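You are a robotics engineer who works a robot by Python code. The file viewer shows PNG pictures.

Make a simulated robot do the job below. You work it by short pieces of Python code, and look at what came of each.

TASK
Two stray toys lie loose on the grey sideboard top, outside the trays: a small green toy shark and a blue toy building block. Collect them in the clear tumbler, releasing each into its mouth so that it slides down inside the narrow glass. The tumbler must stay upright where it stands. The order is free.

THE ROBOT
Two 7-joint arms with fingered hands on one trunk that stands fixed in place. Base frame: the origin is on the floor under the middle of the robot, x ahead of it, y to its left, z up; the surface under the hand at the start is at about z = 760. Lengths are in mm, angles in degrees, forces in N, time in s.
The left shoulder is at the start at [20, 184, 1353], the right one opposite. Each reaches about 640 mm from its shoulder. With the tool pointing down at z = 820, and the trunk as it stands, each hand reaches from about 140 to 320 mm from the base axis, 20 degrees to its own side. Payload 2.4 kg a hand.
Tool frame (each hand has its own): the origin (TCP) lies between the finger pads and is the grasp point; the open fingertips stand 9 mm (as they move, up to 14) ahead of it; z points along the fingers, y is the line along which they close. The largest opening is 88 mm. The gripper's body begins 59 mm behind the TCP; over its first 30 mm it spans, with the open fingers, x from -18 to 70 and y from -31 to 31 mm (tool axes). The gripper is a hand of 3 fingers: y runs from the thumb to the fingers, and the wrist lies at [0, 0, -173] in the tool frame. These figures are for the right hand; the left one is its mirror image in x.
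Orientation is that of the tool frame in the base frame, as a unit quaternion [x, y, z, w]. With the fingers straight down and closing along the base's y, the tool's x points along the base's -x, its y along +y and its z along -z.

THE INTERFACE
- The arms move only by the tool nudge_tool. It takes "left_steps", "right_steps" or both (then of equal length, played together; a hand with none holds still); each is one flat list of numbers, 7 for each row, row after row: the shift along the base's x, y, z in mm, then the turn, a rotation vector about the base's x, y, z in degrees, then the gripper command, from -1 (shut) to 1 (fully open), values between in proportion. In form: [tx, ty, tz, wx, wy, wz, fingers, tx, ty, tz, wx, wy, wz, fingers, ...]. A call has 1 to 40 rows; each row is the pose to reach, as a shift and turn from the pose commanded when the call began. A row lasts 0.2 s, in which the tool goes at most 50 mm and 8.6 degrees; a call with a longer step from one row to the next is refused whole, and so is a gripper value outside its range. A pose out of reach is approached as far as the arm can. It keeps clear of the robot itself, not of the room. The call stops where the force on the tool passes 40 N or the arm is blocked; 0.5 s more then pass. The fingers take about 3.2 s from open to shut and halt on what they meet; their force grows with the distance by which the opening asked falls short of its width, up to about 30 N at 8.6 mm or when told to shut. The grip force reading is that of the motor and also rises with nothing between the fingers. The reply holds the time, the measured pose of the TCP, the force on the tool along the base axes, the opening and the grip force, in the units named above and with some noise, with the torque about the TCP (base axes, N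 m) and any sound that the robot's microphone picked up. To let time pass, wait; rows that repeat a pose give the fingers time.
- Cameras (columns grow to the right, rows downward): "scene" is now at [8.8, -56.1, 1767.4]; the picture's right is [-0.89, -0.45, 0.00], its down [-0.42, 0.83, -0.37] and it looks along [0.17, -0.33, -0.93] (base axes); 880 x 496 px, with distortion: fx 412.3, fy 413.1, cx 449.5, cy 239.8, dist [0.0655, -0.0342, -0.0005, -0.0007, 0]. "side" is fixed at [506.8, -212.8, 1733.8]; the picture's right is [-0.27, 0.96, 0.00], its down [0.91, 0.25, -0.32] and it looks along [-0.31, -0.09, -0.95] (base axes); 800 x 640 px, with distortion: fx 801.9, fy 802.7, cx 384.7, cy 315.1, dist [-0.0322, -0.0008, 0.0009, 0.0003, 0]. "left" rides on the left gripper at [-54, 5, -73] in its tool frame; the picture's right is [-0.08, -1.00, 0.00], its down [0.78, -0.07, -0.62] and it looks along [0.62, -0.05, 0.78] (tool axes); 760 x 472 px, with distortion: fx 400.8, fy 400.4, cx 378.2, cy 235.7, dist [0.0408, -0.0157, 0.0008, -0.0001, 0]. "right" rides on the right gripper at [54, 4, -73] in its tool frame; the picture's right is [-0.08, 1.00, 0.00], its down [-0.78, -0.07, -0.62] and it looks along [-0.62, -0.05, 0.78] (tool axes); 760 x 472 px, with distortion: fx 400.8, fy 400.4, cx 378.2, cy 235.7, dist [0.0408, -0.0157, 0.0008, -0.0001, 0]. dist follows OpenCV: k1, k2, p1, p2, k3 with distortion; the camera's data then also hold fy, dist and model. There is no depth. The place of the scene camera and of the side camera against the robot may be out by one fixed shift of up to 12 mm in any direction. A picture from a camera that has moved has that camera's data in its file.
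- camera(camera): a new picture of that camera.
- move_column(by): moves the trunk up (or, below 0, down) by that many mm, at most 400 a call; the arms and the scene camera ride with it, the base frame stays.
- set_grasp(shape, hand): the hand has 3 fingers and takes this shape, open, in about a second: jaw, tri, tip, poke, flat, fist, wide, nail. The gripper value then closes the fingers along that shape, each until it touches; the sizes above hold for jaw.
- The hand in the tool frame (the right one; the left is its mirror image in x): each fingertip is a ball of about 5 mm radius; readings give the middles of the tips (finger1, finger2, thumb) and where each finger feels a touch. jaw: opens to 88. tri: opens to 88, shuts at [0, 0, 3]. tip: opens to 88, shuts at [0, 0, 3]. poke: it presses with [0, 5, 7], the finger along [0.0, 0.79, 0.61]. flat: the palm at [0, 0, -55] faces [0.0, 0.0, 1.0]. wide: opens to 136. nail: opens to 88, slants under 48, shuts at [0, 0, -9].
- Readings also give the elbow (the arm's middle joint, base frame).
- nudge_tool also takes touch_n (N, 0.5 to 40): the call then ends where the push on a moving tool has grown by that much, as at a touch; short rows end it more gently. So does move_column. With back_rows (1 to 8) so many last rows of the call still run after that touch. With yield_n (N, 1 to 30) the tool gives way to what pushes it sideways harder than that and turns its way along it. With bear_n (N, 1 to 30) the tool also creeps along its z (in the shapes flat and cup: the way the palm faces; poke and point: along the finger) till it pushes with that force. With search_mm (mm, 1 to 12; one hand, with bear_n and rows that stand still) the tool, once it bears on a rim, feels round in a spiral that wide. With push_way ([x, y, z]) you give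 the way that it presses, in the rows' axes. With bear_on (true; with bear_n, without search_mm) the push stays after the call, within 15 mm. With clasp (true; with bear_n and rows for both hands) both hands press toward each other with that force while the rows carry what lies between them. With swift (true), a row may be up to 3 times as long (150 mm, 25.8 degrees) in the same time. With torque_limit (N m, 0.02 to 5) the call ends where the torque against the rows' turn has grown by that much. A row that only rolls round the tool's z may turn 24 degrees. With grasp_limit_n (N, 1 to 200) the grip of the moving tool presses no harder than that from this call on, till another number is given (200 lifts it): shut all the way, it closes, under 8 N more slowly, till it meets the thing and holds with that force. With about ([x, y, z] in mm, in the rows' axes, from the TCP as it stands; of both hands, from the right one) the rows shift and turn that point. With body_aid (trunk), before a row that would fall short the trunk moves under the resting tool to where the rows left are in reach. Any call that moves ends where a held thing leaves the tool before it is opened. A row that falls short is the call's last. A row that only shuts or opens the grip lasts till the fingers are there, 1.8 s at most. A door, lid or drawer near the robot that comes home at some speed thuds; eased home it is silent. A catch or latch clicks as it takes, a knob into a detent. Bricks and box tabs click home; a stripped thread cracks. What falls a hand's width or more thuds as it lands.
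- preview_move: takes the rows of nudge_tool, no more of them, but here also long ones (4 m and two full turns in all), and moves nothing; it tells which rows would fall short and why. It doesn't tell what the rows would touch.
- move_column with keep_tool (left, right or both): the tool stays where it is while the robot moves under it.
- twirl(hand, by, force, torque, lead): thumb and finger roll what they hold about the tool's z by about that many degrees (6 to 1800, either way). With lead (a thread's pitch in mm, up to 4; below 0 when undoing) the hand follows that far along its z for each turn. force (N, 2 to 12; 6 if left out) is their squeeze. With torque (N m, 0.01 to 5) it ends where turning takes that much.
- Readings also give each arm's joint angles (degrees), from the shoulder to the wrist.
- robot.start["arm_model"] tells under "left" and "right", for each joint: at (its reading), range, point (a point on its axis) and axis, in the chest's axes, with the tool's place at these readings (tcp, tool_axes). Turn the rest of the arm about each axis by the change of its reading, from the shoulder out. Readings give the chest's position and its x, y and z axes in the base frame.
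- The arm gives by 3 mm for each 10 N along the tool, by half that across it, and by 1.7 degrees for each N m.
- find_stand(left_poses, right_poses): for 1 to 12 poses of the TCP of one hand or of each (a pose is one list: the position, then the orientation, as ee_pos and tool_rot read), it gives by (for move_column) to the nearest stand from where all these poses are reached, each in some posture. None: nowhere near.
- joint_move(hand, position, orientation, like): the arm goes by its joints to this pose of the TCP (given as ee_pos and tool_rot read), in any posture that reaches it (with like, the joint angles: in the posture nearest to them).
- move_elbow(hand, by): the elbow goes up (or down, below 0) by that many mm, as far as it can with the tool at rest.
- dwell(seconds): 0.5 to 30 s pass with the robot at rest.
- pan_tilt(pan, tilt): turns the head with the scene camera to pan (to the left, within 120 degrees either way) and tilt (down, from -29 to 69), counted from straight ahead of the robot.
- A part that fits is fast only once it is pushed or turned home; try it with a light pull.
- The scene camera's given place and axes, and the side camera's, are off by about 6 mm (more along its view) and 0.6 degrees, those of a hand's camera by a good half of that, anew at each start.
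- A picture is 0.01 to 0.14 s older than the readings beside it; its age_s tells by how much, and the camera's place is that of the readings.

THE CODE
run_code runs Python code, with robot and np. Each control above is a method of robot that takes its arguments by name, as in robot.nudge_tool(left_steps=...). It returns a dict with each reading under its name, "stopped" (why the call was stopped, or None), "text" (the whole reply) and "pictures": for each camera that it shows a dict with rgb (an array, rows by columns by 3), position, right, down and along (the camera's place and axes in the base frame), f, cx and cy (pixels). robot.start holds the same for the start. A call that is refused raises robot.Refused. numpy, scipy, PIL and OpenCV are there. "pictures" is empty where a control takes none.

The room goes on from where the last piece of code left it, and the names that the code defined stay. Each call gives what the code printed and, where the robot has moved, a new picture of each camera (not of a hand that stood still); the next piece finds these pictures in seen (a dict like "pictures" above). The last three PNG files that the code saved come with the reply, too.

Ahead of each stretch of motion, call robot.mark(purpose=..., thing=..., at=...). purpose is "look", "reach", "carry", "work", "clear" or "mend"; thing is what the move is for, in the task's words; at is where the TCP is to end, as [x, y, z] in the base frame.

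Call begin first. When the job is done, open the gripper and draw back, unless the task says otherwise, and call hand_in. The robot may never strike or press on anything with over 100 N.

Request:
begin()

```text
The code runs in /workdir/runs/start0.
time_s: 0.0
left_ee_pos: [270.5, -53.1, 1164.8]
left_tool_rot: [-0.001, 1.0, 0.0, 0.0]
left_wrist_force: [-0.5, 0.1, -0.6]
left_moment: [0.01, -0.01, 0.0]
left_grip_width: 87.7
left_gripper_force: 0.0
left_shape: jaw
left_fingertips: [[-8.3, 48.9, 1.9], [8.6, 49.6, 2.9], [0.2, -50.6, 2.7]]
left_joint angles: [105.2, -0.6, 71.3, 96.6, 103.8, 70.1, 2.2]
left_elbow: [253.1, 157.5, 1407.0]
right_ee_pos: [193.7, -262.6, 1146.9]
right_tool_rot: [-0.001, 1.0, 0.0, -0.001]
right_wrist_force: [0.3, -0.4, -0.1]
right_moment: [0.0, 0.02, -0.02]
right_grip_width: 88.2
right_gripper_force: 0.1
right_shape: jaw
right_fingertips: [[7.7, 49.3, 3.9], [-8.3, 48.7, 4.3], [0.4, -49.9, 2.7]]
right_joint angles: [150.3, 15.1, -19.8, 143.8, -37.5, -4.2, -77.1]
right_elbow: [153.5, -254.3, 1537.7]
trunk travel left (down, up): [-566.0, 264.0]
chest position: [-0.3, -0.8, 1352.0]
chest axes: [[1.0, 0.0004, -0.0002], [-0.0004, 1.0, 0.0001], [0.0002, -0.0001, 1.0]]
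head pan, tilt: [-63.1, 68.5]
at 0 s; pictures: scene, right, left, side
```

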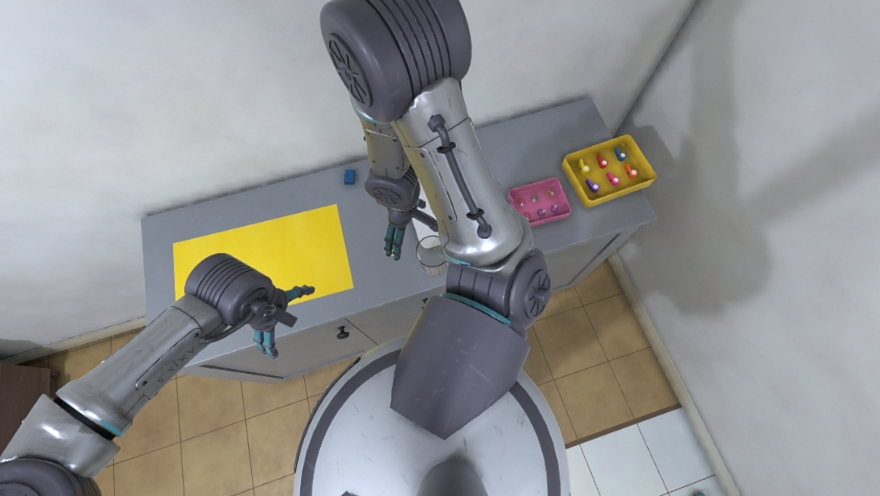

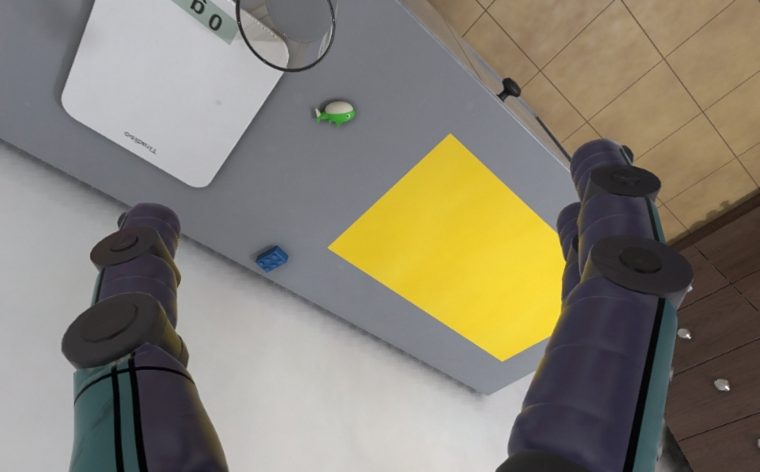

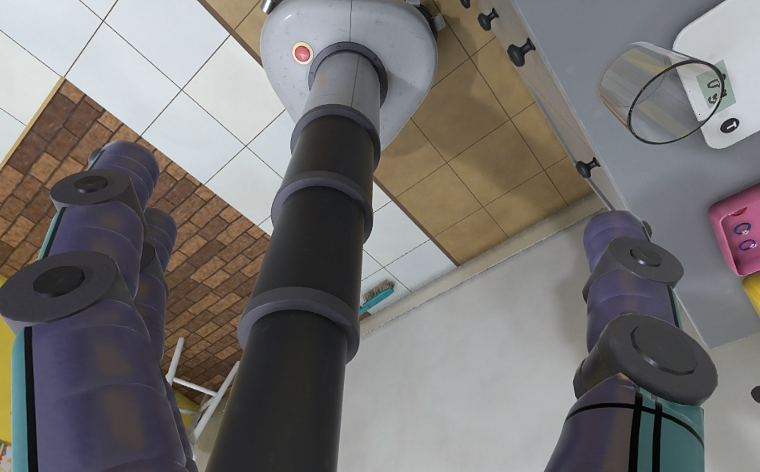

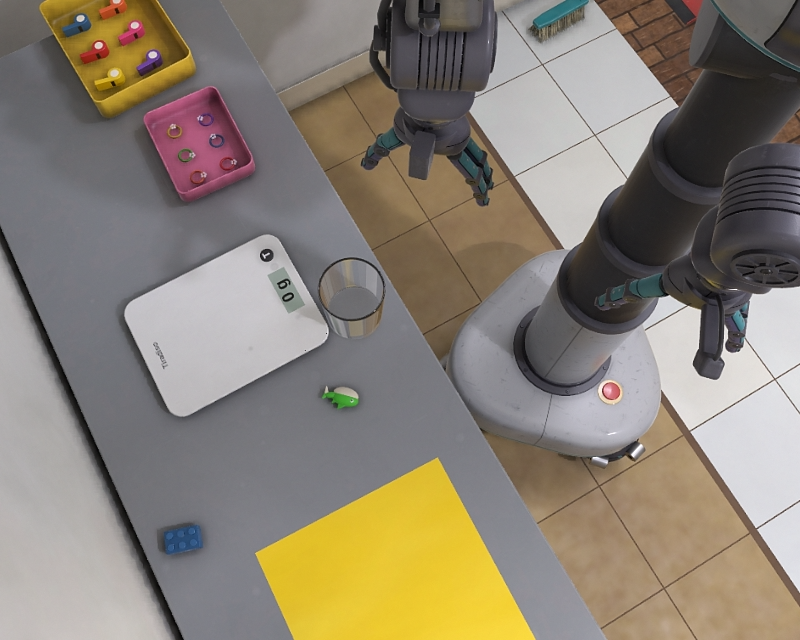

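```python
import cv2, numpy as np
from PIL import Image
S=robot.start
print(S.keys())
P0=S['pictures']
for k,v in P0.items():
    print(k,{a:b for a,b in v.items() if a!='rgb'})
print(S['arm_model'])
def crop(pic,x0,y0,x1,y1,s,name):
    im=Image.fromarray(pic['rgb']).crop((x0,y0,x1,y1)).resize((int((x1-x0)*s),int((y1-y0)*s)),Image.BICUBIC); im.save(name)
crop(P0['side'],290,240,410,420,6,'a.png')
crop(P0['right'],220,0,380,140,6,'b.png')
crop(P0['left'],580,20,760,170,6,'c.png')
```

```text
dict_keys(['stopped', 'text', 'time_s', 'left_ee_pos', 'left_tool_rot', 'left_wrist_force', 'left_moment', 'left_grip_width', 'left_gripper_force', 'left_shape', 'left_fingertips', 'left_joint angles', 'left_elbow', 'right_ee_pos', 'right_tool_rot', 'right_wrist_force', 'right_moment', 'right_grip_width', 'right_gripper_force', 'right_shape', 'right_fingertips', 'right_joint angles', 'right_elbow', 'trunk travel left (down, up)', 'chest position', 'chest axes', 'head pan, tilt', 'pictures', 'arm_model'])
scene {'position': array([   8.8,  -56.1, 1767.4]), 'right': array([-8.916e-01, -4.527e-01,  2.000e-04]), 'down': array([-0.4215,  0.8299, -0.3655]), 'along': array([ 0.1654, -0.326 , -0.9308]), 'f': 412.3, 'cx': 449.5, 'cy': 239.8, 'fy': 413.1, 'dist': array([ 0.0655, -0.0342, -0.0005, -0.0007,  0.    ]), 'model': 'radial', 'age_s': 0.025}
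right {'position': array([ 140.9, -257.7, 1221.3]), 'right': array([0.085 , 0.9964, 0.0017]), 'down': array([ 0.7814, -0.0676,  0.6204]), 'along': array([ 0.6183, -0.0514, -0.7843]), 'f': 400.8, 'cx': 378.2, 'cy': 235.7, 'fy': 400.4, 'dist': array([ 0.0408, -0.0157,  0.0008, -0.0001,  0.    ]), 'model': 'radial', 'age_s': 0.027}
left {'position': array([ 323.2,  -49.3, 1238. ]), 'right': array([ 0.0867, -0.9962, -0.0017]), 'down': array([-0.7805, -0.069 ,  0.6214]), 'along': array([-0.6191, -0.0526, -0.7836]), 'f': 400.8, 'cx': 378.2, 'cy': 235.7, 'fy': 400.4, 'dist': array([ 0.0408, -0.0157,  0.0008, -0.0001,  0.    ]), 'model': 'radial', 'age_s': 0.032}
side {'position': array([ 506.8, -212.8, 1733.8]), 'right': array([-0.2684,  0.9633,  0.    ]), 'down': array([ 0.9124,  0.2542, -0.3209]), 'along': array([-0.3092, -0.0861, -0.9471]), 'f': 801.9, 'cx': 384.7, 'cy': 315.1, 'fy': 802.7, 'dist': array([-0.0322, -0.0008,  0.0009,  0.0003,  0.    ]), 'model': 'radial', 'age_s': 0.069}
{'left': {'at': [105.18, -0.58, 71.26, 96.56, 103.78, 70.1, 2.24], 'range': [[-66.0, 170.0], [-23.0, 147.0], [-147.0, 147.0], [2.0, 144.0], [-164.0, 164.0], [-115.0, 115.0], [-172.0, 172.0]], 'point': [[19.7, 123.3, 0.2], [19.7, 184.5, 0.2], [88.9, 183.7, 19.0], [252.5, 157.2, 54.7], [275.3, 87.8, 36.5], [269.9, -53.3, -14.6], [270.0, -53.3, -69.6]], 'axis': [[0.0, -1.0, 0.0001], [-0.262, 0.0001, 0.9651], [-0.965, 0.0101, -0.262], [0.2512, 0.3212, -0.9131], [0.0357, 0.9396, 0.3404], [0.9993, -0.0382, 0.0006], [-0.0006, 0.0, 1.0]], 'slides': [False, False, False, False, False, False, False], 'tcp': [270.0, -53.3, -187.7], 'tool_axes': [[-1.0, -0.001, -0.0006], [-0.001, 1.0, 0.0], [0.0006, 0.0, -1.0]]}, 'right': {'at': [150.28, 15.05, -19.79, 143.81, -37.52, -4.22, -77.1], 'range': [[-66.0, 170.0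], [-23.0, 147.0], [-147.0, 147.0], [2.0, 144.0], [-164.0, 164.0], [-115.0, 115.0], [-172.0, 172.0]], 'point': [[19.7, -123.0, 0.2], [19.7, -184.2, 0.3], [54.0, -202.8, 60.4], [154.4, -254.9, 186.7], [183.2, -264.6, 117.7], [193.8, -262.1, -32.0], [193.7, -262.1, -87.0]], 'axis': [[0.0, -1.0, 0.0001], [0.8686, -0.0001, -0.4955], [0.4785, -0.2597, 0.8388], [0.4151, 0.9087, 0.0445], [0.0707, 0.0165, -0.9974], [0.2232, -0.9748, -0.0003], [-0.0011, 0.0001, -1.0]], 'slides': [False, False, False, False, False, False, False], 'tcp': [193.6, -262.1, -205.1], 'tool_axes': [[-1.0, 0.0, 0.0011], [0.0, 1.0, 0.0001], [-0.0011, 0.0001, -1.0]]}}
at 0 s; pictures: a.png, b.png, c.png
```

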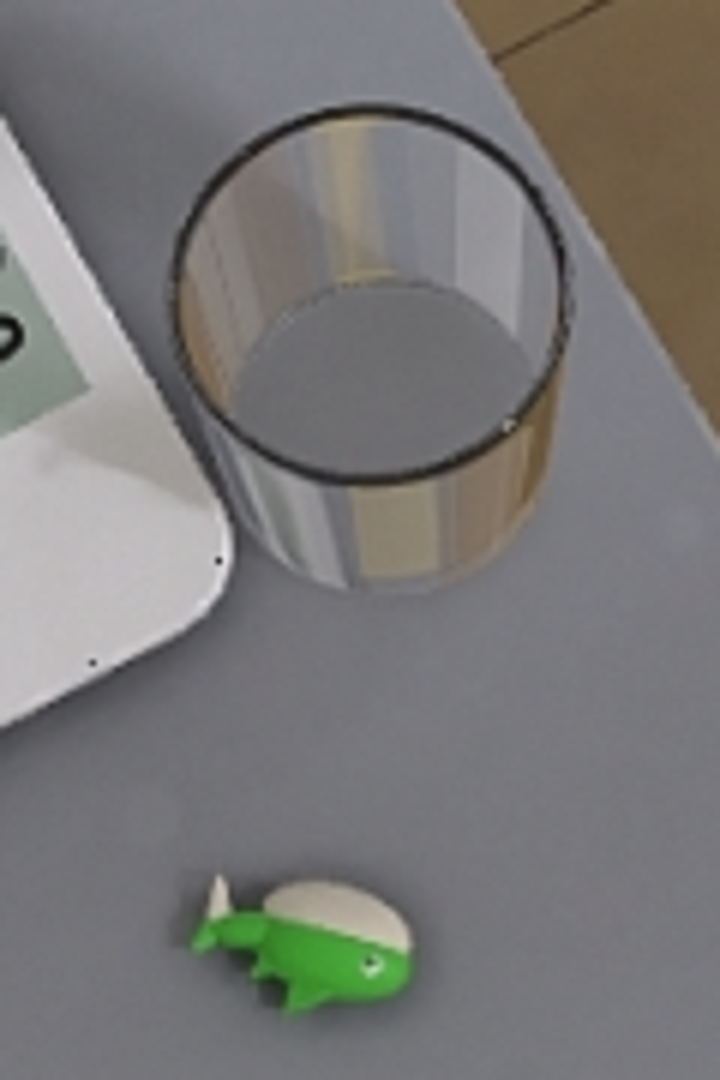

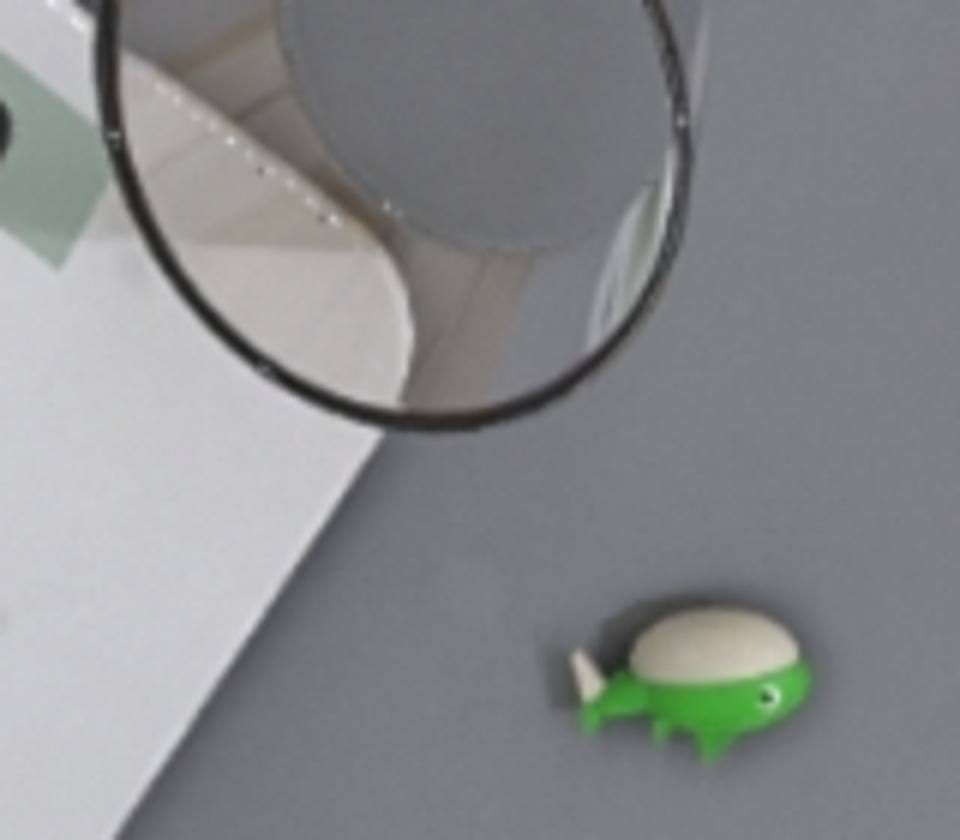

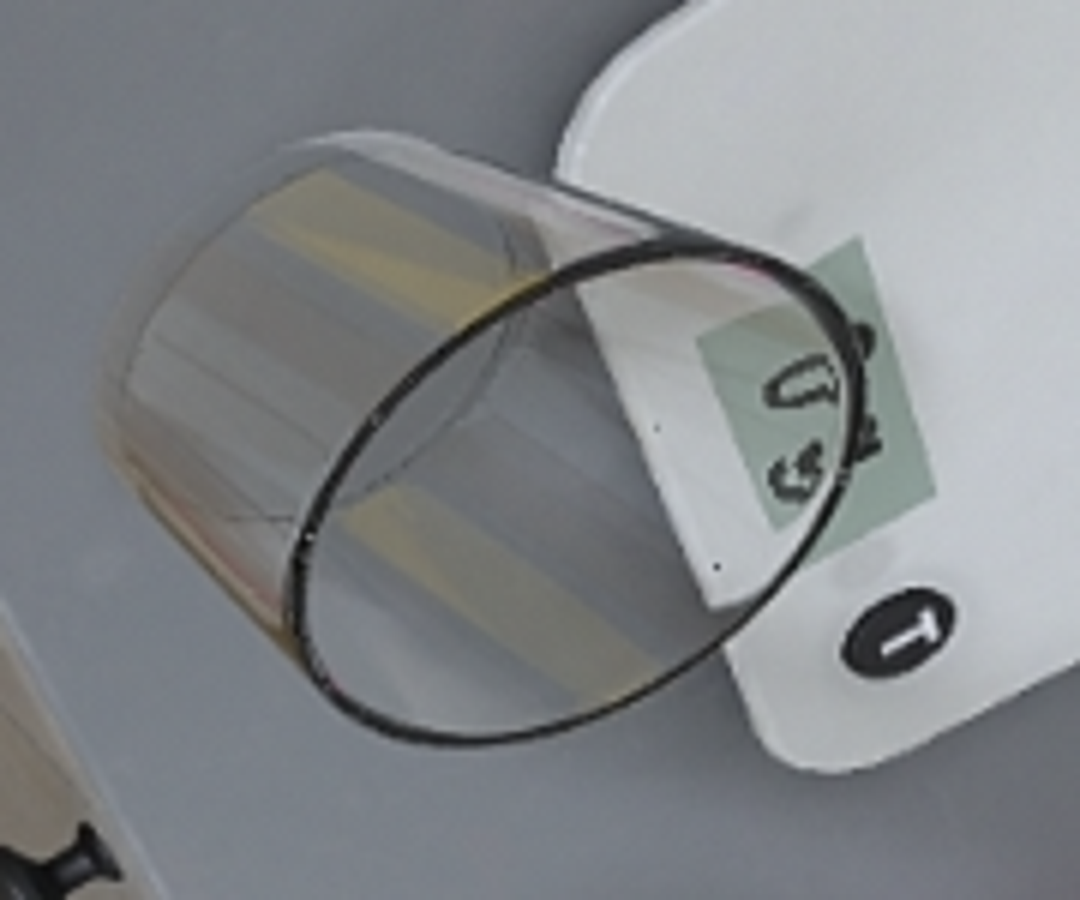

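```python
from scipy.spatial.transform import Rotation as R
from scipy.optimize import least_squares
def K(p): return np.array([[p['f'],0,p['cx']],[0,p.get('fy',p['f']),p['cy']],[0,0,1.]])
def ray(p,u,v):
    n=cv2.undistortPoints(np.array([[[u,v]]],float),K(p),np.array(p['dist'],float))[0,0]
    d=n[0]*np.array(p['right'])+n[1]*np.array(p['down'])+np.array(p['along'])
    return np.array(p['position'],float),d/np.linalg.norm(d)
def atz(p,u,v,z):
    o,d=ray(p,u,v); return o+d*(z-o[2])/d[2]
def proj(p,X):
    X=np.atleast_2d(X)-np.array(p['position'])
    C=np.stack([X@p['right'],X@p['down'],X@p['along']],1)
    uv,_=cv2.projectPoints(C,np.zeros(3),np.zeros(3),K(p),np.array(p['dist'],float))
    return uv[:,0]
def tri(obs):
    A=np.zeros((3,3));b=np.zeros(3);rs=[ray(*o) for o in obs]
    for o,d in rs:
        M=np.eye(3)-np.outer(d,d);A+=M;b+=M@o
    X=np.linalg.solve(A,b)
    return X.round(1),[round(float(np.linalg.norm(np.cross(X-o,d))),1) for o,d in rs]
sc,ri,le,si=P0['scene'],P0['right'],P0['left'],P0['side']
print('paper A',tri([(sc,336,204.5),(ri,328,247),(si,256,553)]),tri([(ri,328,247),(si,256,553)]))
print('paper B',tri([(sc,353.5,288),(ri,450,133),(si,438,458)]),tri([(ri,450,133),(si,438,458)]))
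print('paper C',tri([(sc,173,243),(ri,503,361)]))
print('block',tri([(sc,349.5,177),(ri,271,258),(si,182.5,538.5)]))
print('shark eye',tri([(ri,220+768/6-.5,695/6-.5),(si,290+372/6-.5,240+965/6-.5)]))
print('T',tri([(le,580+898/6-.5,20+632/6-.5),(si,266.5,255)]))
rim={'side':[(370,107),(470,135),(545,205),(570,295),(545,385),(470,455),(370,480),(280,458),(205,395),(178,300),(200,205),(280,130)],
'right':[(105,50),(115,145),(170,275),(265,372),(350,412),(440,424),(540,397),(620,335),(675,230),(682,120),(655,10)],
'left':[(700,248),(580,272),(470,330),(378,420),(305,540),(298,620),(335,697),(450,742),(560,725),(660,682),(770,590),(843,475),(857,380),(810,290)]}
off={'side':(290,240),'right':(220,0),'left':(580,20)}
rimpx={k:[(off[k][0]+a/6-.5,off[k][1]+b/6-.5) for a,b in v] for k,v in rim.items()}
def circ(pts):
    pts=np.array(pts)[:,:2];A=np.c_[2*pts,np.ones(len(pts))];s=np.linalg.lstsq(A,(pts**2).sum(1),rcond=None)[0]
    r=np.sqrt(s[2]+s[0]**2+s[1]**2);return s[:2].round(1),round(r,1),np.std(np.linalg.norm(pts-s[:2],axis=1)).round(2)
for z in (840,850,860,870,880,890):
    print(z,[ (k,circ([atz(P0[k],u,v,z) for u,v in rimpx[k]])) for k in rimpx])
crop(si,150,510,220,570,12,'a.png')
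crop(ri,240,230,310,290,12,'b.png')
crop(sc,330,150,470,290,7,'c.png')
```

```text
paper A (array([ 510.5, -363.5,  764.9]), [5.9, 3.9, 3.5]) (array([ 511.8, -364.3,  769.6]), [1.7, 1.7])
paper B (array([ 347.4, -187.8,  761.9]), [5.3, 4.4, 2.5]) (array([ 348.7, -189.7,  769.9]), [0.8, 0.8])
paper C (array([797.8, -81.6, 782.2]), [1.8, 1.8])
block (array([ 518.6, -449.2,  772.4]), [5.6, 3.5, 3.8])
shark eye (array([ 311.8, -307.5,  782.3]), [1.3, 1.3])
T (array([ 164.9, -464.7,  792.5]), [2.6, 2.6])
840 [('side', (array([ 193. , -341.1]), np.float64(39.2), np.float64(0.33))), ('right', (array([ 203.6, -341. ]), np.float64(40.1), np.float64(0.37))), ('left', (array([ 199.6, -354. ]), np.float64(41.0), np.float64(0.3)))]
850 [('side', (array([ 196.5, -339.7]), np.float64(38.8), np.float64(0.33))), ('right', (array([ 202. , -338.8]), np.float64(39.1), np.float64(0.36))), ('left', (array([ 202.7, -346.3]), np.float64(40.0), np.float64(0.3)))]
860 [('side', (array([ 200. , -338.2]), np.float64(38.3), np.float64(0.32))), ('right', (array([ 200.3, -336.6]), np.float64(38.0), np.float64(0.35))), ('left', (array([ 205.8, -338.7]), np.float64(39.0), np.float64(0.29)))]
870 [('side', (array([ 203.5, -336.8]), np.float64(37.9), np.float64(0.32))), ('right', (array([ 198.7, -334.5]), np.float64(37.0), np.float64(0.34))), ('left', (array([ 208.9, -331. ]), np.float64(37.9), np.float64(0.28)))]
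880 [('side', (array([ 207. , -335.4]), np.float64(37.4), np.float64(0.32))), ('right', (array([ 197.1, -332.3]), np.float64(35.9), np.float64(0.33))), ('left', (array([ 212. , -323.4]), np.float64(36.9), np.float64(0.27)))]
890 [('side', (array([ 210.5, -333.9]), np.float64(37.0), np.float64(0.31))), ('right', (array([ 195.4, -330.1]), np.float64(34.8), np.float64(0.32))), ('left', (array([ 215.2, -315.7]), np.float64(35.9), np.float64(0.27)))]
at 0 s; pictures: a.png, b.png, c.png
```

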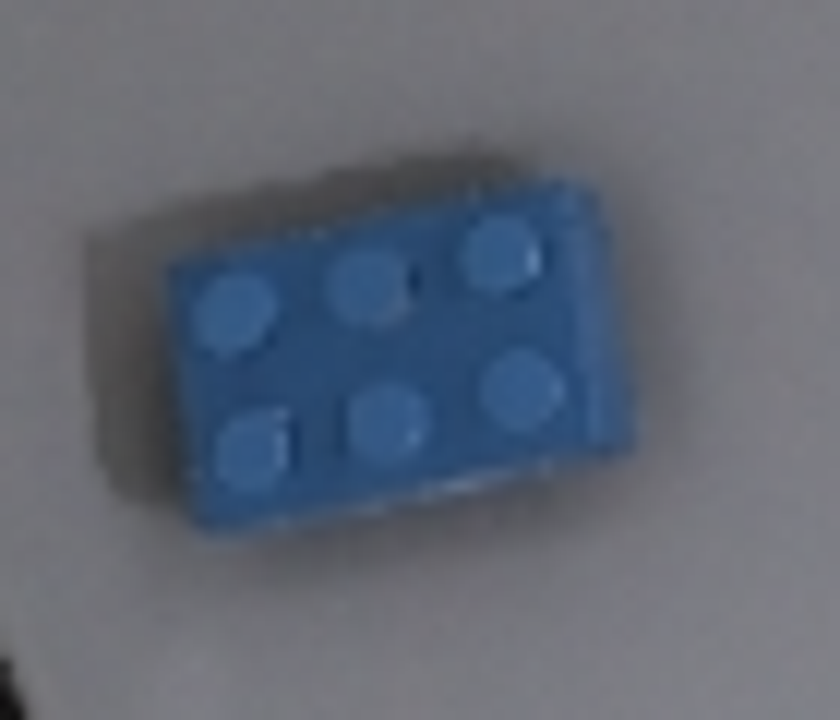

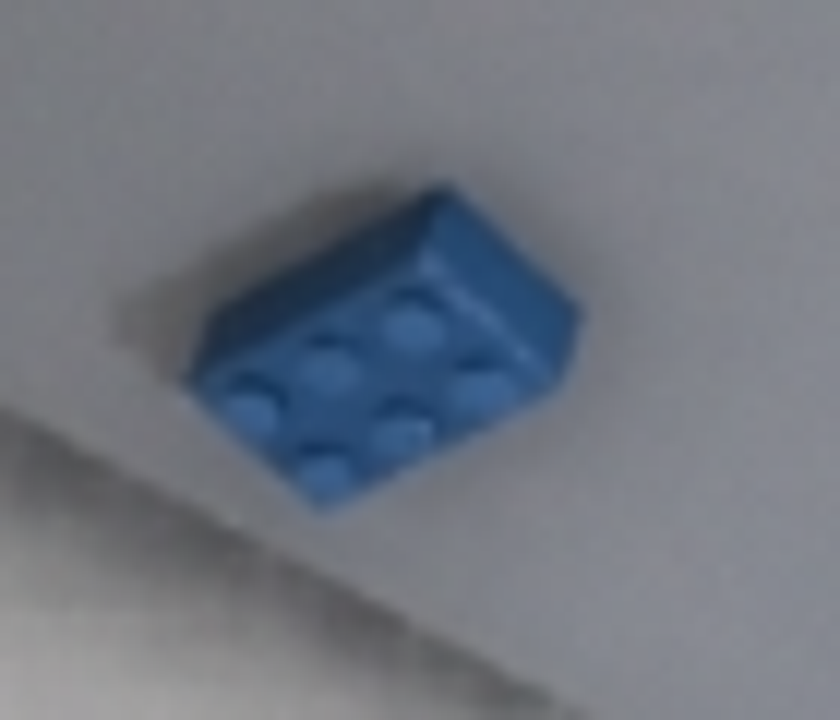

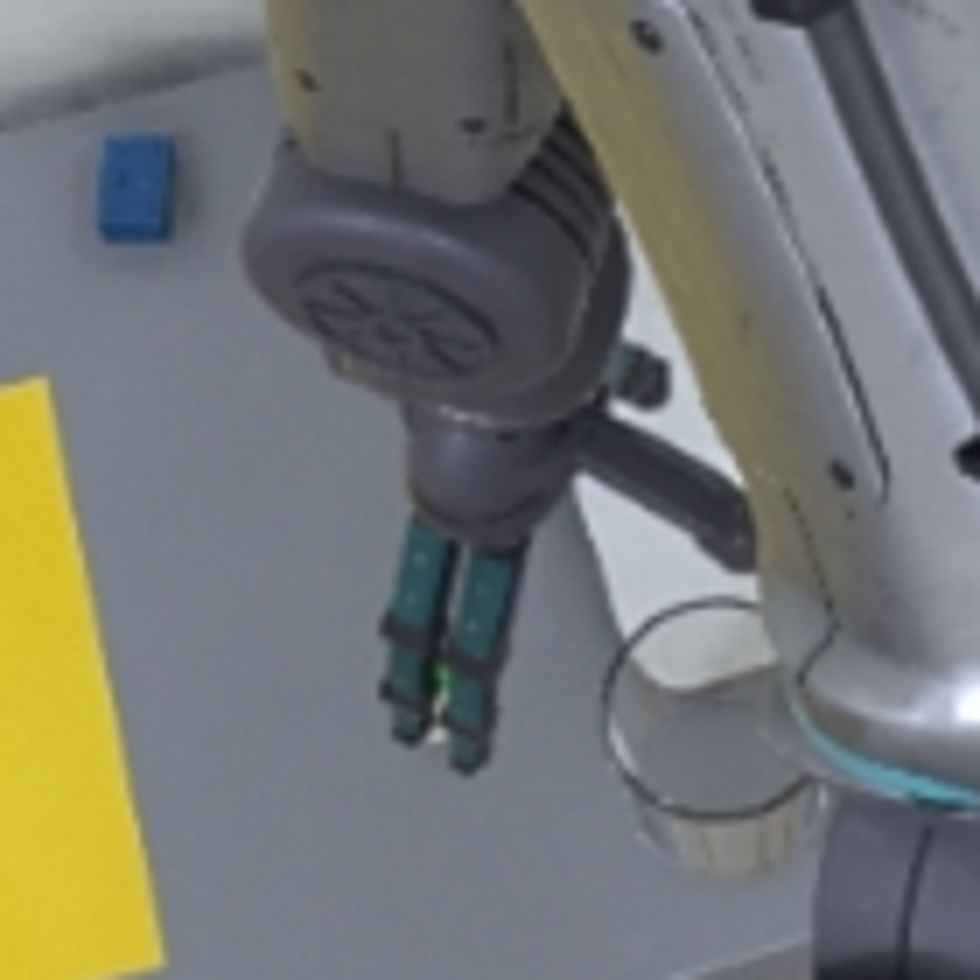

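```python
def cp(off,s,a,b): return off[0]+a/s-.5,off[1]+b/s-.5
# block top corners
bs=[(166,262),(580,180),(605,455),(198,537)]
for z in (782,):
    c=np.array([atz(si,*cp((150,510),12,*q),z) for q in bs]);print(c.round(1),c.mean(0),[np.linalg.norm(c[i]-c[(i+1)%4]).round(1) for i in range(4)],np.degrees(np.arctan2(*(c[1]-c[0]+c[2]-c[3])[1::-1])))
    br=[(185,382),(425,255),(562,385),(322,518)]
    c=np.array([atz(ri,*cp((240,230),12,*q),z) for q in br]);print(c.round(1),c.mean(0),[np.linalg.norm(c[i]-c[(i+1)%4]).round(1) for i in range(4)],np.degrees(np.arctan2(*(c[1]-c[0]+c[2]-c[3])[1::-1])))
    for zz in (760,765,770):print('bottom corner',atz(ri,*cp((240,230),12,445,183),zz).round(1))
print('shark')
for n,a,b in [('nose',(413,965),(810,675)),('tailroot',(215,928),(605,700)),('tail1',(220,875),(578,650)),('tail2',(195,948),(588,735)),('belly',(335,882),(715,608)),('back',(335,995),(735,735)),('dorsal',(287,1015),(708,762))]:
    print(n,atz(si,*cp((290,240),6,*a),773).round(1),atz(ri,*cp((220,0),6,*b),773).round(1))
print('back edge',[atz(si,u,v,765).round(0) for u,v in [(0,226),(100,455),(183,638)]],[atz(ri,u,v,765).round(0) for u,v in [(0,138),(250,267),(487,394)]],[atz(sc,u,v,760).round(0) for u,v in [(141,218),(590,97)]])
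print('front edge',[atz(si,u,v,765).round(0) for u,v in [(222,0),(400,305),(606,638)]])
# wall/floor line
print('wall at floor',[atz(sc,u,v,0).round(0) for u,v in [(60,352),(140,328)]])
```

```text
[[ 517.9 -474.7  782. ]
 [ 499.8 -438.9  782. ]
 [ 523.2 -428.   782. ]
 [ 541.  -462.9  782. ]] [ 520.44813417 -451.11964333  782.        ] [np.float64(40.2), np.float64(25.9), np.float64(39.2), np.float64(25.9)] 116.85637522616652
[[ 519.3 -470.5  782. ]
 [ 501.9 -436.5  782. ]
 [ 523.9 -425.   782. ]
 [ 543.2 -459.8  782. ]] [ 522.06856445 -447.92720724  782.        ] [np.float64(38.2), np.float64(24.9), np.float64(39.8), np.float64(26.2)] 118.18924636686248
bottom corner [ 508.6 -440.2  760. ]
bottom corner [ 504.6 -438.2  765. ]
bottom corner [ 500.6 -436.2  770. ]
shark
nose [ 307.5 -301.7  773. ] [ 312.2 -298.7  773. ]
tailroot [ 311.  -342.8  773. ] [ 313.7 -338.5  773. ]
tail1 [ 300.1 -345.   773. ] [ 303.7 -341.8  773. ]
tail2 [ 316.1 -345.5  773. ] [ 320.3 -343.   773. ]
belly [ 295.2 -321.9  773. ] [ 298.  -314.9  773. ]
back [ 317.8 -315.2  773. ] [ 322.7 -314.6  773. ]
dorsal [ 324.3 -323.5  773. ] [ 327.7 -320.7  773. ]
back edge [array([ 207., -830.,  765.]), array([ 455., -585.,  765.]), array([ 622., -417.,  765.])] [array([ 313., -723.,  765.]), array([ 545., -489.,  765.]), array([940., -97., 765.])] [array([933., -99., 760.]), array([   20., -1008.,   760.])]
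front edge [array([-220., -666.,  765.]), array([ 172., -286.,  765.]), array([494.,  43., 765.])]
wall at floor [array([1505.,  472.,    0.]), array([1288.,  255.,    0.])]
at 0 s; pictures: none, as the robot has not moved
```

```python
def ori(az,tilt=0):
    # tool x azimuth az; fingers lean forward toward az by tilt
    a=np.radians(az);t=np.radians(tilt);h=np.array([np.cos(a),np.sin(a),0]);u=np.array([0,0,1.])
    z=h*np.sin(t)-u*np.cos(t);x=h*np.cos(t)+u*np.sin(t);y=np.cross(z,x)
    return R.from_matrix(np.c_[x,y,z])
def pose(p,r): return [float(v) for v in p]+[float(v) for v in r.as_quat()]
for az,t in [(-62,50),(-62,55),(-62,60),(-55,48),(-55,52),(-50,45),(-50,50),(-45,42),(-45,45),(-40,42),(-30,40)]:
    r=robot.find_stand(right_poses=[pose(np.array([521,-449,777])-ori(az,t).apply([0,0,8]),ori(az,t))])
    print(az,t,r['text'][:200])
r=robot.find_stand(right_poses=[pose([310,-316,778],ori(92)),pose([202,-337,860],ori(60)),pose([202,-337,900],ori(60))]);print(r['text'])
```

```text
-62 50 by: None
-62 55 by: None
-62 60 by: None
-55 48 by: None
-55 52 by: None
-50 45 by: None
-50 50 by: None
-45 42 by: None
-45 45 by: None
-40 42 by: None
-30 40 by: None
by: -200.0
at 0 s; pictures: scene, side
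```

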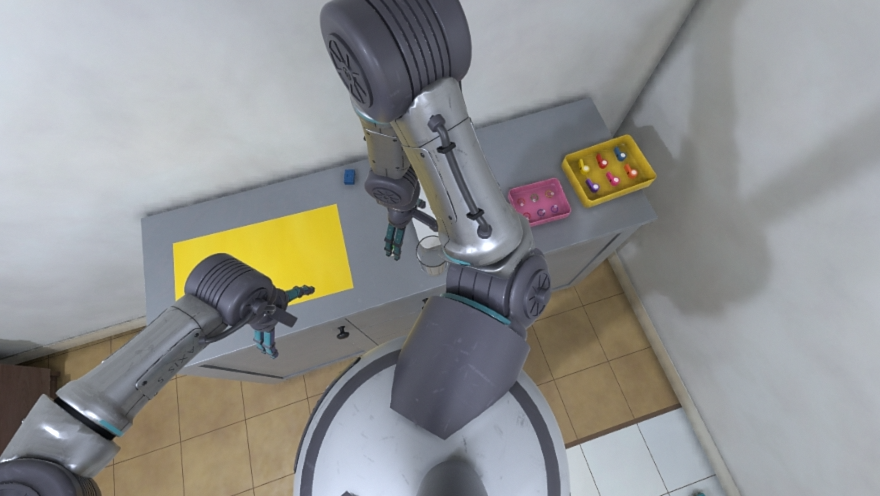

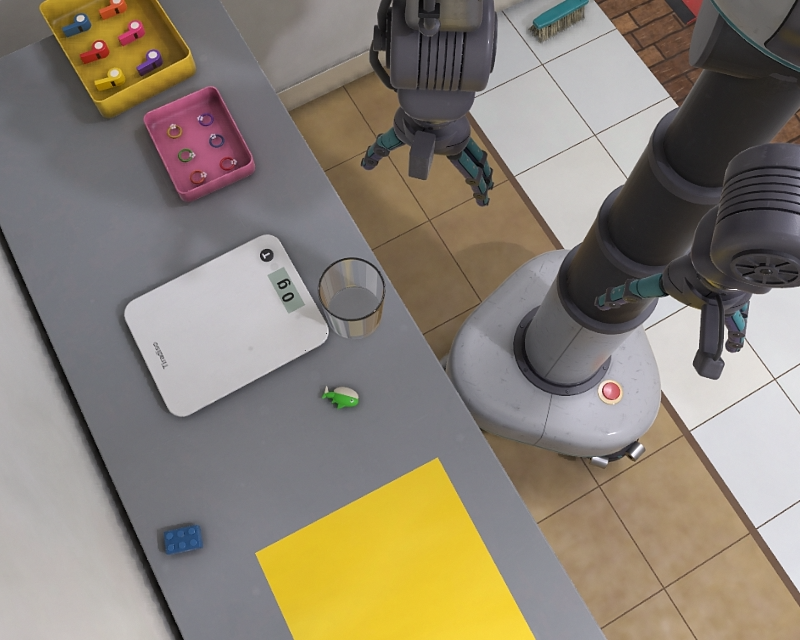

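```python
AM=S['arm_model']['right']
def fk(q,am=AM):
    Rm=np.eye(3);t=np.zeros(3);pts=[]
    for i in range(7):
        p=np.array(am['point'][i]);a=np.array(am['axis'][i]);a=a/np.linalg.norm(a)
        pts.append(Rm@p+t)
        Ri=R.from_rotvec(a*np.radians(q[i]-am['at'][i])).as_matrix()
        t=t+Rm@(p-Ri@p);Rm=Rm@Ri
    return Rm@np.array(am['tcp'])+t,Rm@np.array(am['tool_axes']).T,np.array(pts)
for e in (2,10,20,30,40,50,60):
    q=list(AM['at']);q[3]=e;_,_,pts=fk(q);print(e,np.linalg.norm(pts[5]-pts[1]).round(1))
import time
for az,t in [(-30,50),(-30,60),(-30,70),(-30,80),(-45,55),(-45,65),(-55,60),(-55,70),(-62,70),(-62,80)]:
    p=np.array([521,-449,777])-ori(az,t).apply([0,0,8]);w=p-ori(az,t).apply([0,0,173])
    t0=time.time();r=robot.find_stand(right_poses=[pose(p,ori(az,t))])
    print(az,t,r['text'][:200],w.round(),np.hypot(w[0]-19.7,w[1]+185).round(),round(time.time()-t0,1))
```

```text
2 460.8
10 462.8
20 462.1
30 457.9
40 450.2
50 439.1
60 424.6
-30 50 by: -400.0 [ 401. -380.  893.] 428.0 0.1
-30 60 by: -500.0 [ 385. -371.  868.] 410.0 0.1
-30 70 by: -500.0 [ 374. -364.  839.] 397.0 0.1
-30 80 by: -500.0 [ 367. -360.  808.] 389.0 0.1
-45 55 by: -500.0 [ 416. -344.  881.] 427.0 0.1
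-45 65 by: -500.0 [ 405. -333.  853.] 413.0 0.1
-55 60 by: -500.0 [ 431. -321.  868.] 433.0 0.1
-55 70 by: -500.0 [ 423. -310.  839.] 423.0 0.1
-62 70 by: -500.0 [ 441. -299.  839.] 437.0 0.1
-62 80 by: -500.0 [ 437. -292.  808.] 431.0 0.1
at 0 s; pictures: scene, side
```

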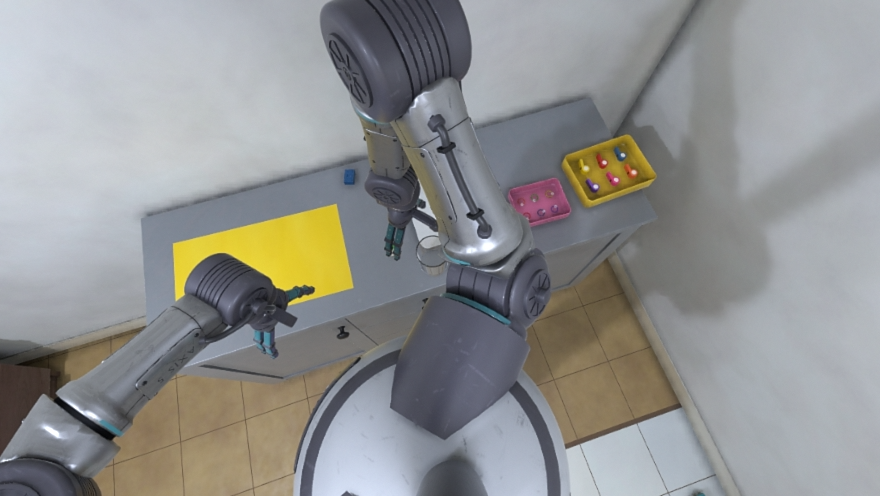

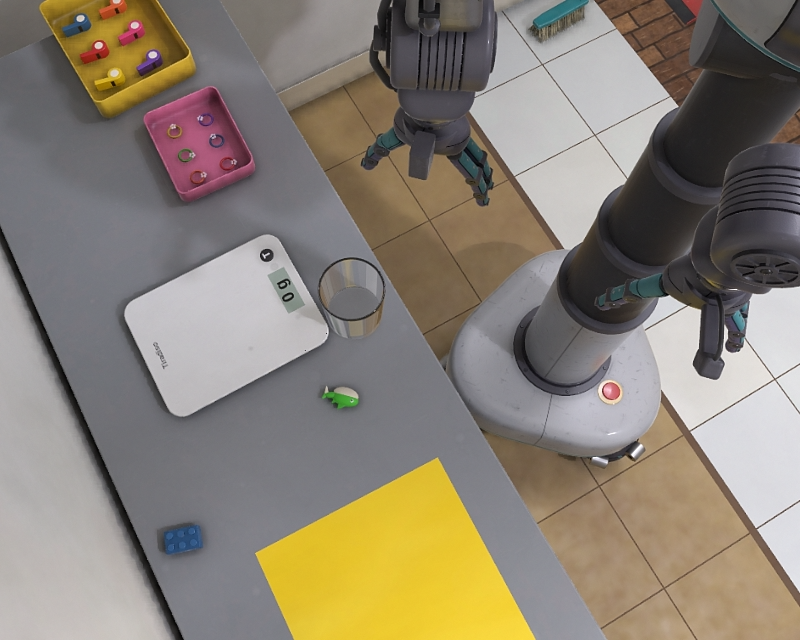

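```python
cur_p=np.array(S['right_ee_pos']);cur_r=R.from_quat(S['right_tool_rot'])
def rows_of(seq,p0,r0):
    out=[]
    for p,r,g in seq: out+=list(map(float,np.array(p)-p0))+list(map(float,(r*r0.inv()).as_rotvec(degrees=True)))+[float(g)]
    return out
for az,t in [(-62,50),(-62,55),(-62,60),(-55,48),(-55,52),(-55,56),(-50,45),(-50,50),(-45,45)]:
    dz=np.array([0,0,440.])
    p=np.array([521,-449,777])-ori(az,t).apply([0,0,8]);w=p-ori(az,t).apply([0,0,173])
    seq=[([310,-316,1200],ori(135),0),([310,-316,1220],ori(92),0),([202,-337,1330],ori(45),0),([330,-380,1340],ori(0,20),0),(p+dz+[-30,30,40],ori(az,t),0),(p+dz,ori(az,t),0)]
    r=robot.preview_move(right_steps=rows_of(seq,cur_p,cur_r))
    print(az,t,np.linalg.norm(w+dz-[19.7,-185,1352]).round(),r['text'])
```

```text
-62 50 459.0 right hand would fall short: row 4, 5, 6 (row 4: joint 1, 7 at its end (1 is at the shoulder); short by 52.0 mm and 123.0 degrees; another posture of the arm reaches the last pose; with body_aid the robot looks for a place from which the rows are in reach)
right fingertips at the last pose, as now bent (base frame): [[479.0, -473.0, 1226.0], [474.0, -464.0, 1214.0], [564.0, -422.0, 1220.0]]
-62 55 453.0 right hand would fall short: row 4, 5, 6 (row 4: joint 1, 7 at its end (1 is at the shoulder); short by 52.0 mm and 123.0 degrees; another posture of the arm reaches the last pose; with body_aid the robot looks for a place from which the rows are in reach)
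right fingertips at the last pose, as now bent (base frame): [[478.0, -473.0, 1226.0], [474.0, -465.0, 1213.0], [563.0, -422.0, 1220.0]]
-62 60 448.0 right hand would fall short: row 4, 5 (row 4: joint 1, 7 at its end (1 is at the shoulder); short by 52.0 mm and 123.0 degrees; another posture of the arm reaches the last pose; with body_aid the robot looks for a place from which the rows are in reach)
right fingertips at the last pose, as now bent (base frame): [[478.0, -472.0, 1226.0], [474.0, -465.0, 1212.0], [563.0, -421.0, 1220.0]]
-55 48 451.0 right hand would fall short: row 4, 5, 6 (row 4: joint 1, 7 at its end (1 is at the shoulder); short by 52.0 mm and 123.0 degrees; another posture of the arm reaches the last pose; with body_aid the robot looks for a place from which the rows are in reach)
right fingertips at the last pose, as now bent (base frame): [[482.0, -479.0, 1226.0], [476.0, -470.0, 1214.0], [560.0, -417.0, 1221.0]]
-55 52 445.0 right hand would fall short: row 4, 5, 6 (row 4: joint 1, 7 at its end (1 is at the shoulder); short by 52.0 mm and 123.0 degrees; another posture of the arm reaches the last pose; with body_aid the robot looks for a place from which the rows are in reach)
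right fingertips at the last pose, as now bent (base frame): [[482.0, -478.0, 1226.0], [476.0, -470.0, 1213.0], [560.0, -417.0, 1220.0]]
-55 56 440.0 right hand would fall short: row 4, 5, 6 (row 4: joint 1, 7 at its end (1 is at the shoulder); short by 52.0 mm and 123.0 degrees; another posture of the arm reaches the last pose; with body_aid the robot looks for a place from which the rows are in reach)
right fingertips at the last pose, as now bent (base frame): [[482.0, -478.0, 1226.0], [477.0, -470.0, 1213.0], [560.0, -417.0, 1220.0]]
-50 45 451.0 right hand would fall short: row 4, 5, 6 (row 4: joint 1, 7 at its end (1 is at the shoulder); short by 52.0 mm and 123.0 degrees; another posture of the arm reaches the last pose; with body_aid the robot looks for a place from which the rows are in reach)
right fingertips at the last pose, as now bent (base frame): [[485.0, -482.0, 1226.0], [478.0, -474.0, 1214.0], [557.0, -414.0, 1221.0]]
-50 50 442.0 right hand would fall short: row 4, 5, 6 (row 4: joint 1, 7 at its end (1 is at the shoulder); short by 52.0 mm and 123.0 degrees; another posture of the arm reaches the last pose; with body_aid the robot looks for a place from which the rows are in reach)
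right fingertips at the last pose, as now bent (base frame): [[485.0, -482.0, 1226.0], [478.0, -474.0, 1214.0], [557.0, -414.0, 1220.0]]
-45 45 446.0 right hand would fall short: row 4, 5, 6 (row 4: joint 1, 7 at its end (1 is at the shoulder); short by 52.0 mm and 123.0 degrees; another posture of the arm reaches the last pose; with body_aid the robot looks for a place from which the rows are in reach)
right fingertips at the last pose, as now bent (base frame): [[488.0, -485.0, 1226.0], [480.0, -477.0, 1214.0], [554.0, -411.0, 1221.0]]
at 0 s; pictures: scene, side
```

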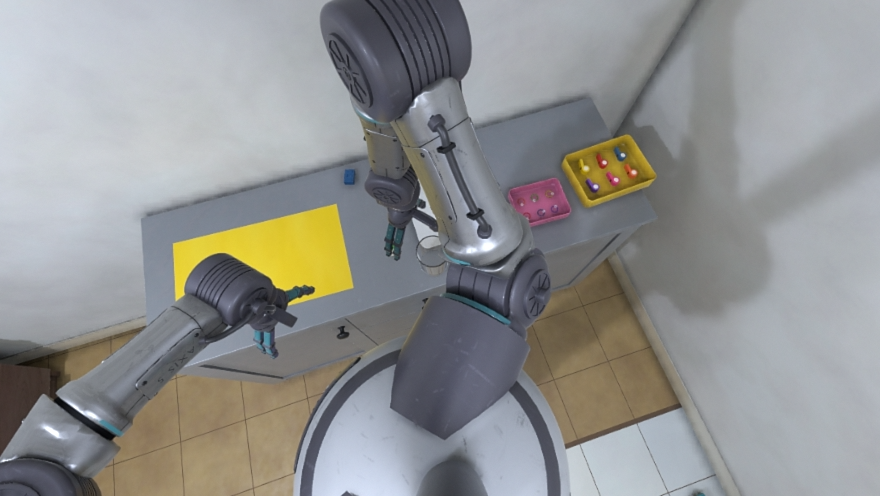

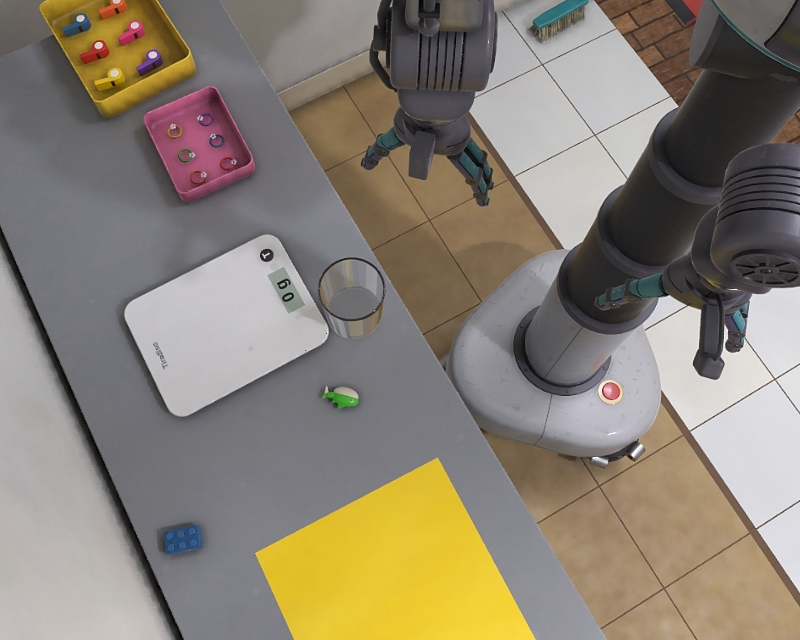

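```python
def rows_of(seq,p0,r0):
    out=[];prev=np.zeros(3)
    for p,r,g in seq:
        v=(r*r0.inv()).as_rotvec(degrees=True);n=np.linalg.norm(v)
        if n>1e-6:
            v2=v*(n-360)/n
            if np.linalg.norm(v2-prev)<np.linalg.norm(v-prev): v=v2
        prev=v
        out+=list(map(float,np.array(p)-p0))+list(map(float,v))+[float(g)]
    return out
for az,t in [(-62,50),(-62,55),(-62,60),(-55,48),(-55,52),(-55,56),(-50,45),(-50,50),(-45,45)]:
    dz=np.array([0,0,440.])
    p=np.array([521,-449,777])-ori(az,t).apply([0,0,8]);w=p-ori(az,t).apply([0,0,173])
    seq=[([310,-316,1150],ori(135),0),([310,-316,1120],ori(92),0),([202,-337,1200],ori(45),0),([330,-380,1240],ori(0,20),0),(p+dz+[-30,30,40],ori(az,t),0),(p+dz,ori(az,t),0)]
    r=robot.preview_move(right_steps=rows_of(seq,cur_p,cur_r))
    print(az,t,np.linalg.norm(w+dz-[19.7,-185,1352]).round(),r['text'].split('\n')[0])
print(r.keys())
```

```text
-62 50 459.0 every row is in reach
-62 55 453.0 every row is in reach
-62 60 448.0 every row is in reach
-55 48 451.0 every row is in reach
-55 52 445.0 every row is in reach
-55 56 440.0 every row is in reach
-50 45 451.0 every row is in reach
-50 50 442.0 every row is in reach
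-45 45 446.0 every row is in reach
dict_keys(['stopped', 'text', 'every row is in reach', 'right fingertips at the last pose, as now bent (base frame)', 'pictures'])
at 0 s; pictures: scene, side
```

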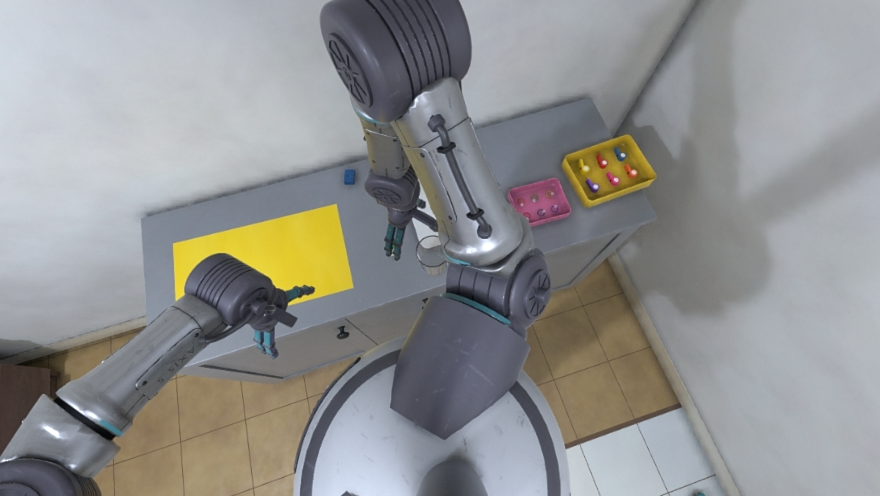

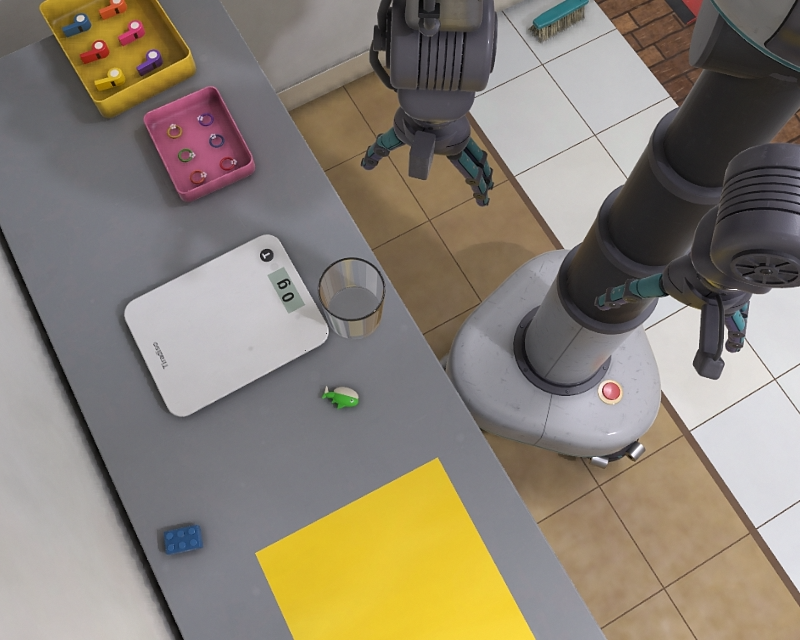

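```python
from scipy.interpolate import PchipInterpolator
def G(w): return float(np.clip(w/44-1,-1,1))
st={'p':cur_p.copy(),'az':180.,'t':0.,'w':88.}
def path(wps,n,ks=None,ease=True):
    # wps: list of (p,az,tilt,width)
    W=np.array([list(st['p'])+[st['az'],st['t'],st['w']]]+[list(p)+[a,t,w] for p,a,t,w in wps],float)
    ks=np.linspace(0,1,len(W)) if ks is None else np.array([0]+list(ks))
    f=PchipInterpolator(ks,W);s=np.arange(1,n+1)/n
    if ease: s=0.4*s+0.6*(3*s**2-2*s**3)
    return f(s)
def torows(V): return rows_of([(v[:3],ori(v[3],v[4]),G(v[5])) for v in V],st['p'],ori(st['az'],st['t']))
def show(r):
    print('stopped',r['stopped'])
    for k in r:
        if k.startswith('right') or k in('time_s','chest position') or 'sound' in k or 'heard' in k: print(' ',k,r[k])
def go(V,**kw):
    r=robot.nudge_tool(right_steps=torows(V),**kw);v=V[-1]
    st.update(p=np.array(v[:3]),az=v[3],t=v[4],w=v[5])
    if r['stopped']: st['p']=np.array(r['right_ee_pos'])
    show(r);return r
def col(by,**kw):
    r=robot.move_column(by=by,**kw);st['p']=st['p']+[0,0,by]
    if r['stopped']: st['p']=np.array(r['right_ee_pos'])
    show(r);return r
V=path([([311,-315,1105],92,0,50)],14)
pv=robot.preview_move(right_steps=torows(V));print(pv['text'])
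if 'every row' in pv['text']:
    robot.mark(purpose='reach',thing='green toy shark',at=[311,-315,855])
    r=go(V)
    P1=robot.camera(camera='right')['pictures']['right']
    if not r['stopped']: r=col(-250)
    Image.fromarray(P1['rgb']).save('a.png')
```

```text
every row is in reach
right fingertips at the last pose, as now bent (base frame): [[360.0, -305.0, 1101.0], [360.0, -321.0, 1101.0], [261.0, -316.0, 1102.0]]
stopped None
  time_s 3.3
  right_ee_pos [310.2, -312.6, 1107.0]
  right_tool_rot [0.696, 0.718, 0.001, -0.002]
  right_wrist_force [0.4, -0.1, -0.3]
  right_moment [-0.01, 0.01, -0.01]
  right_grip_width 49.9
  right_gripper_force 0.0
  right_shape jaw
  right_fingertips [[8.4, 30.5, 3.5], [-8.1, 29.6, 3.7], [0.1, -31.4, 3.1]]
  right_joint angles [128.3, 18.1, -15.7, 103.2, 4.2, -23.2, -29.4]
  right_elbow [212.2, -264.1, 1471.4]
  right joints allow a turn about the tool's z of [250.0, -200.0]
  chest position [-0.3, -0.8, 1352.0]
stopped None
  time_s 7.0
  right_ee_pos [311.4, -314.0, 855.1]
  right_tool_rot [0.695, 0.719, 0.001, -0.002]
  right_wrist_force [-0.9, -0.4, -0.1]
  right_moment [0.0, 0.01, 0.03]
  right_grip_width 49.9
  right_gripper_force 0.0
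  right_shape jaw
  right_fingertips [[8.4, 30.5, 3.5], [-8.1, 29.6, 3.7], [0.1, -31.4, 3.1]]
  right_joint angles [128.1, 17.7, -15.9, 103.2, 5.5, -23.0, -30.6]
  right_elbow [213.0, -262.9, 1223.3]
  chest position [-0.4, 0.2, 1103.6]
at 7 s; pictures: scene, right, left, side, a.png
```

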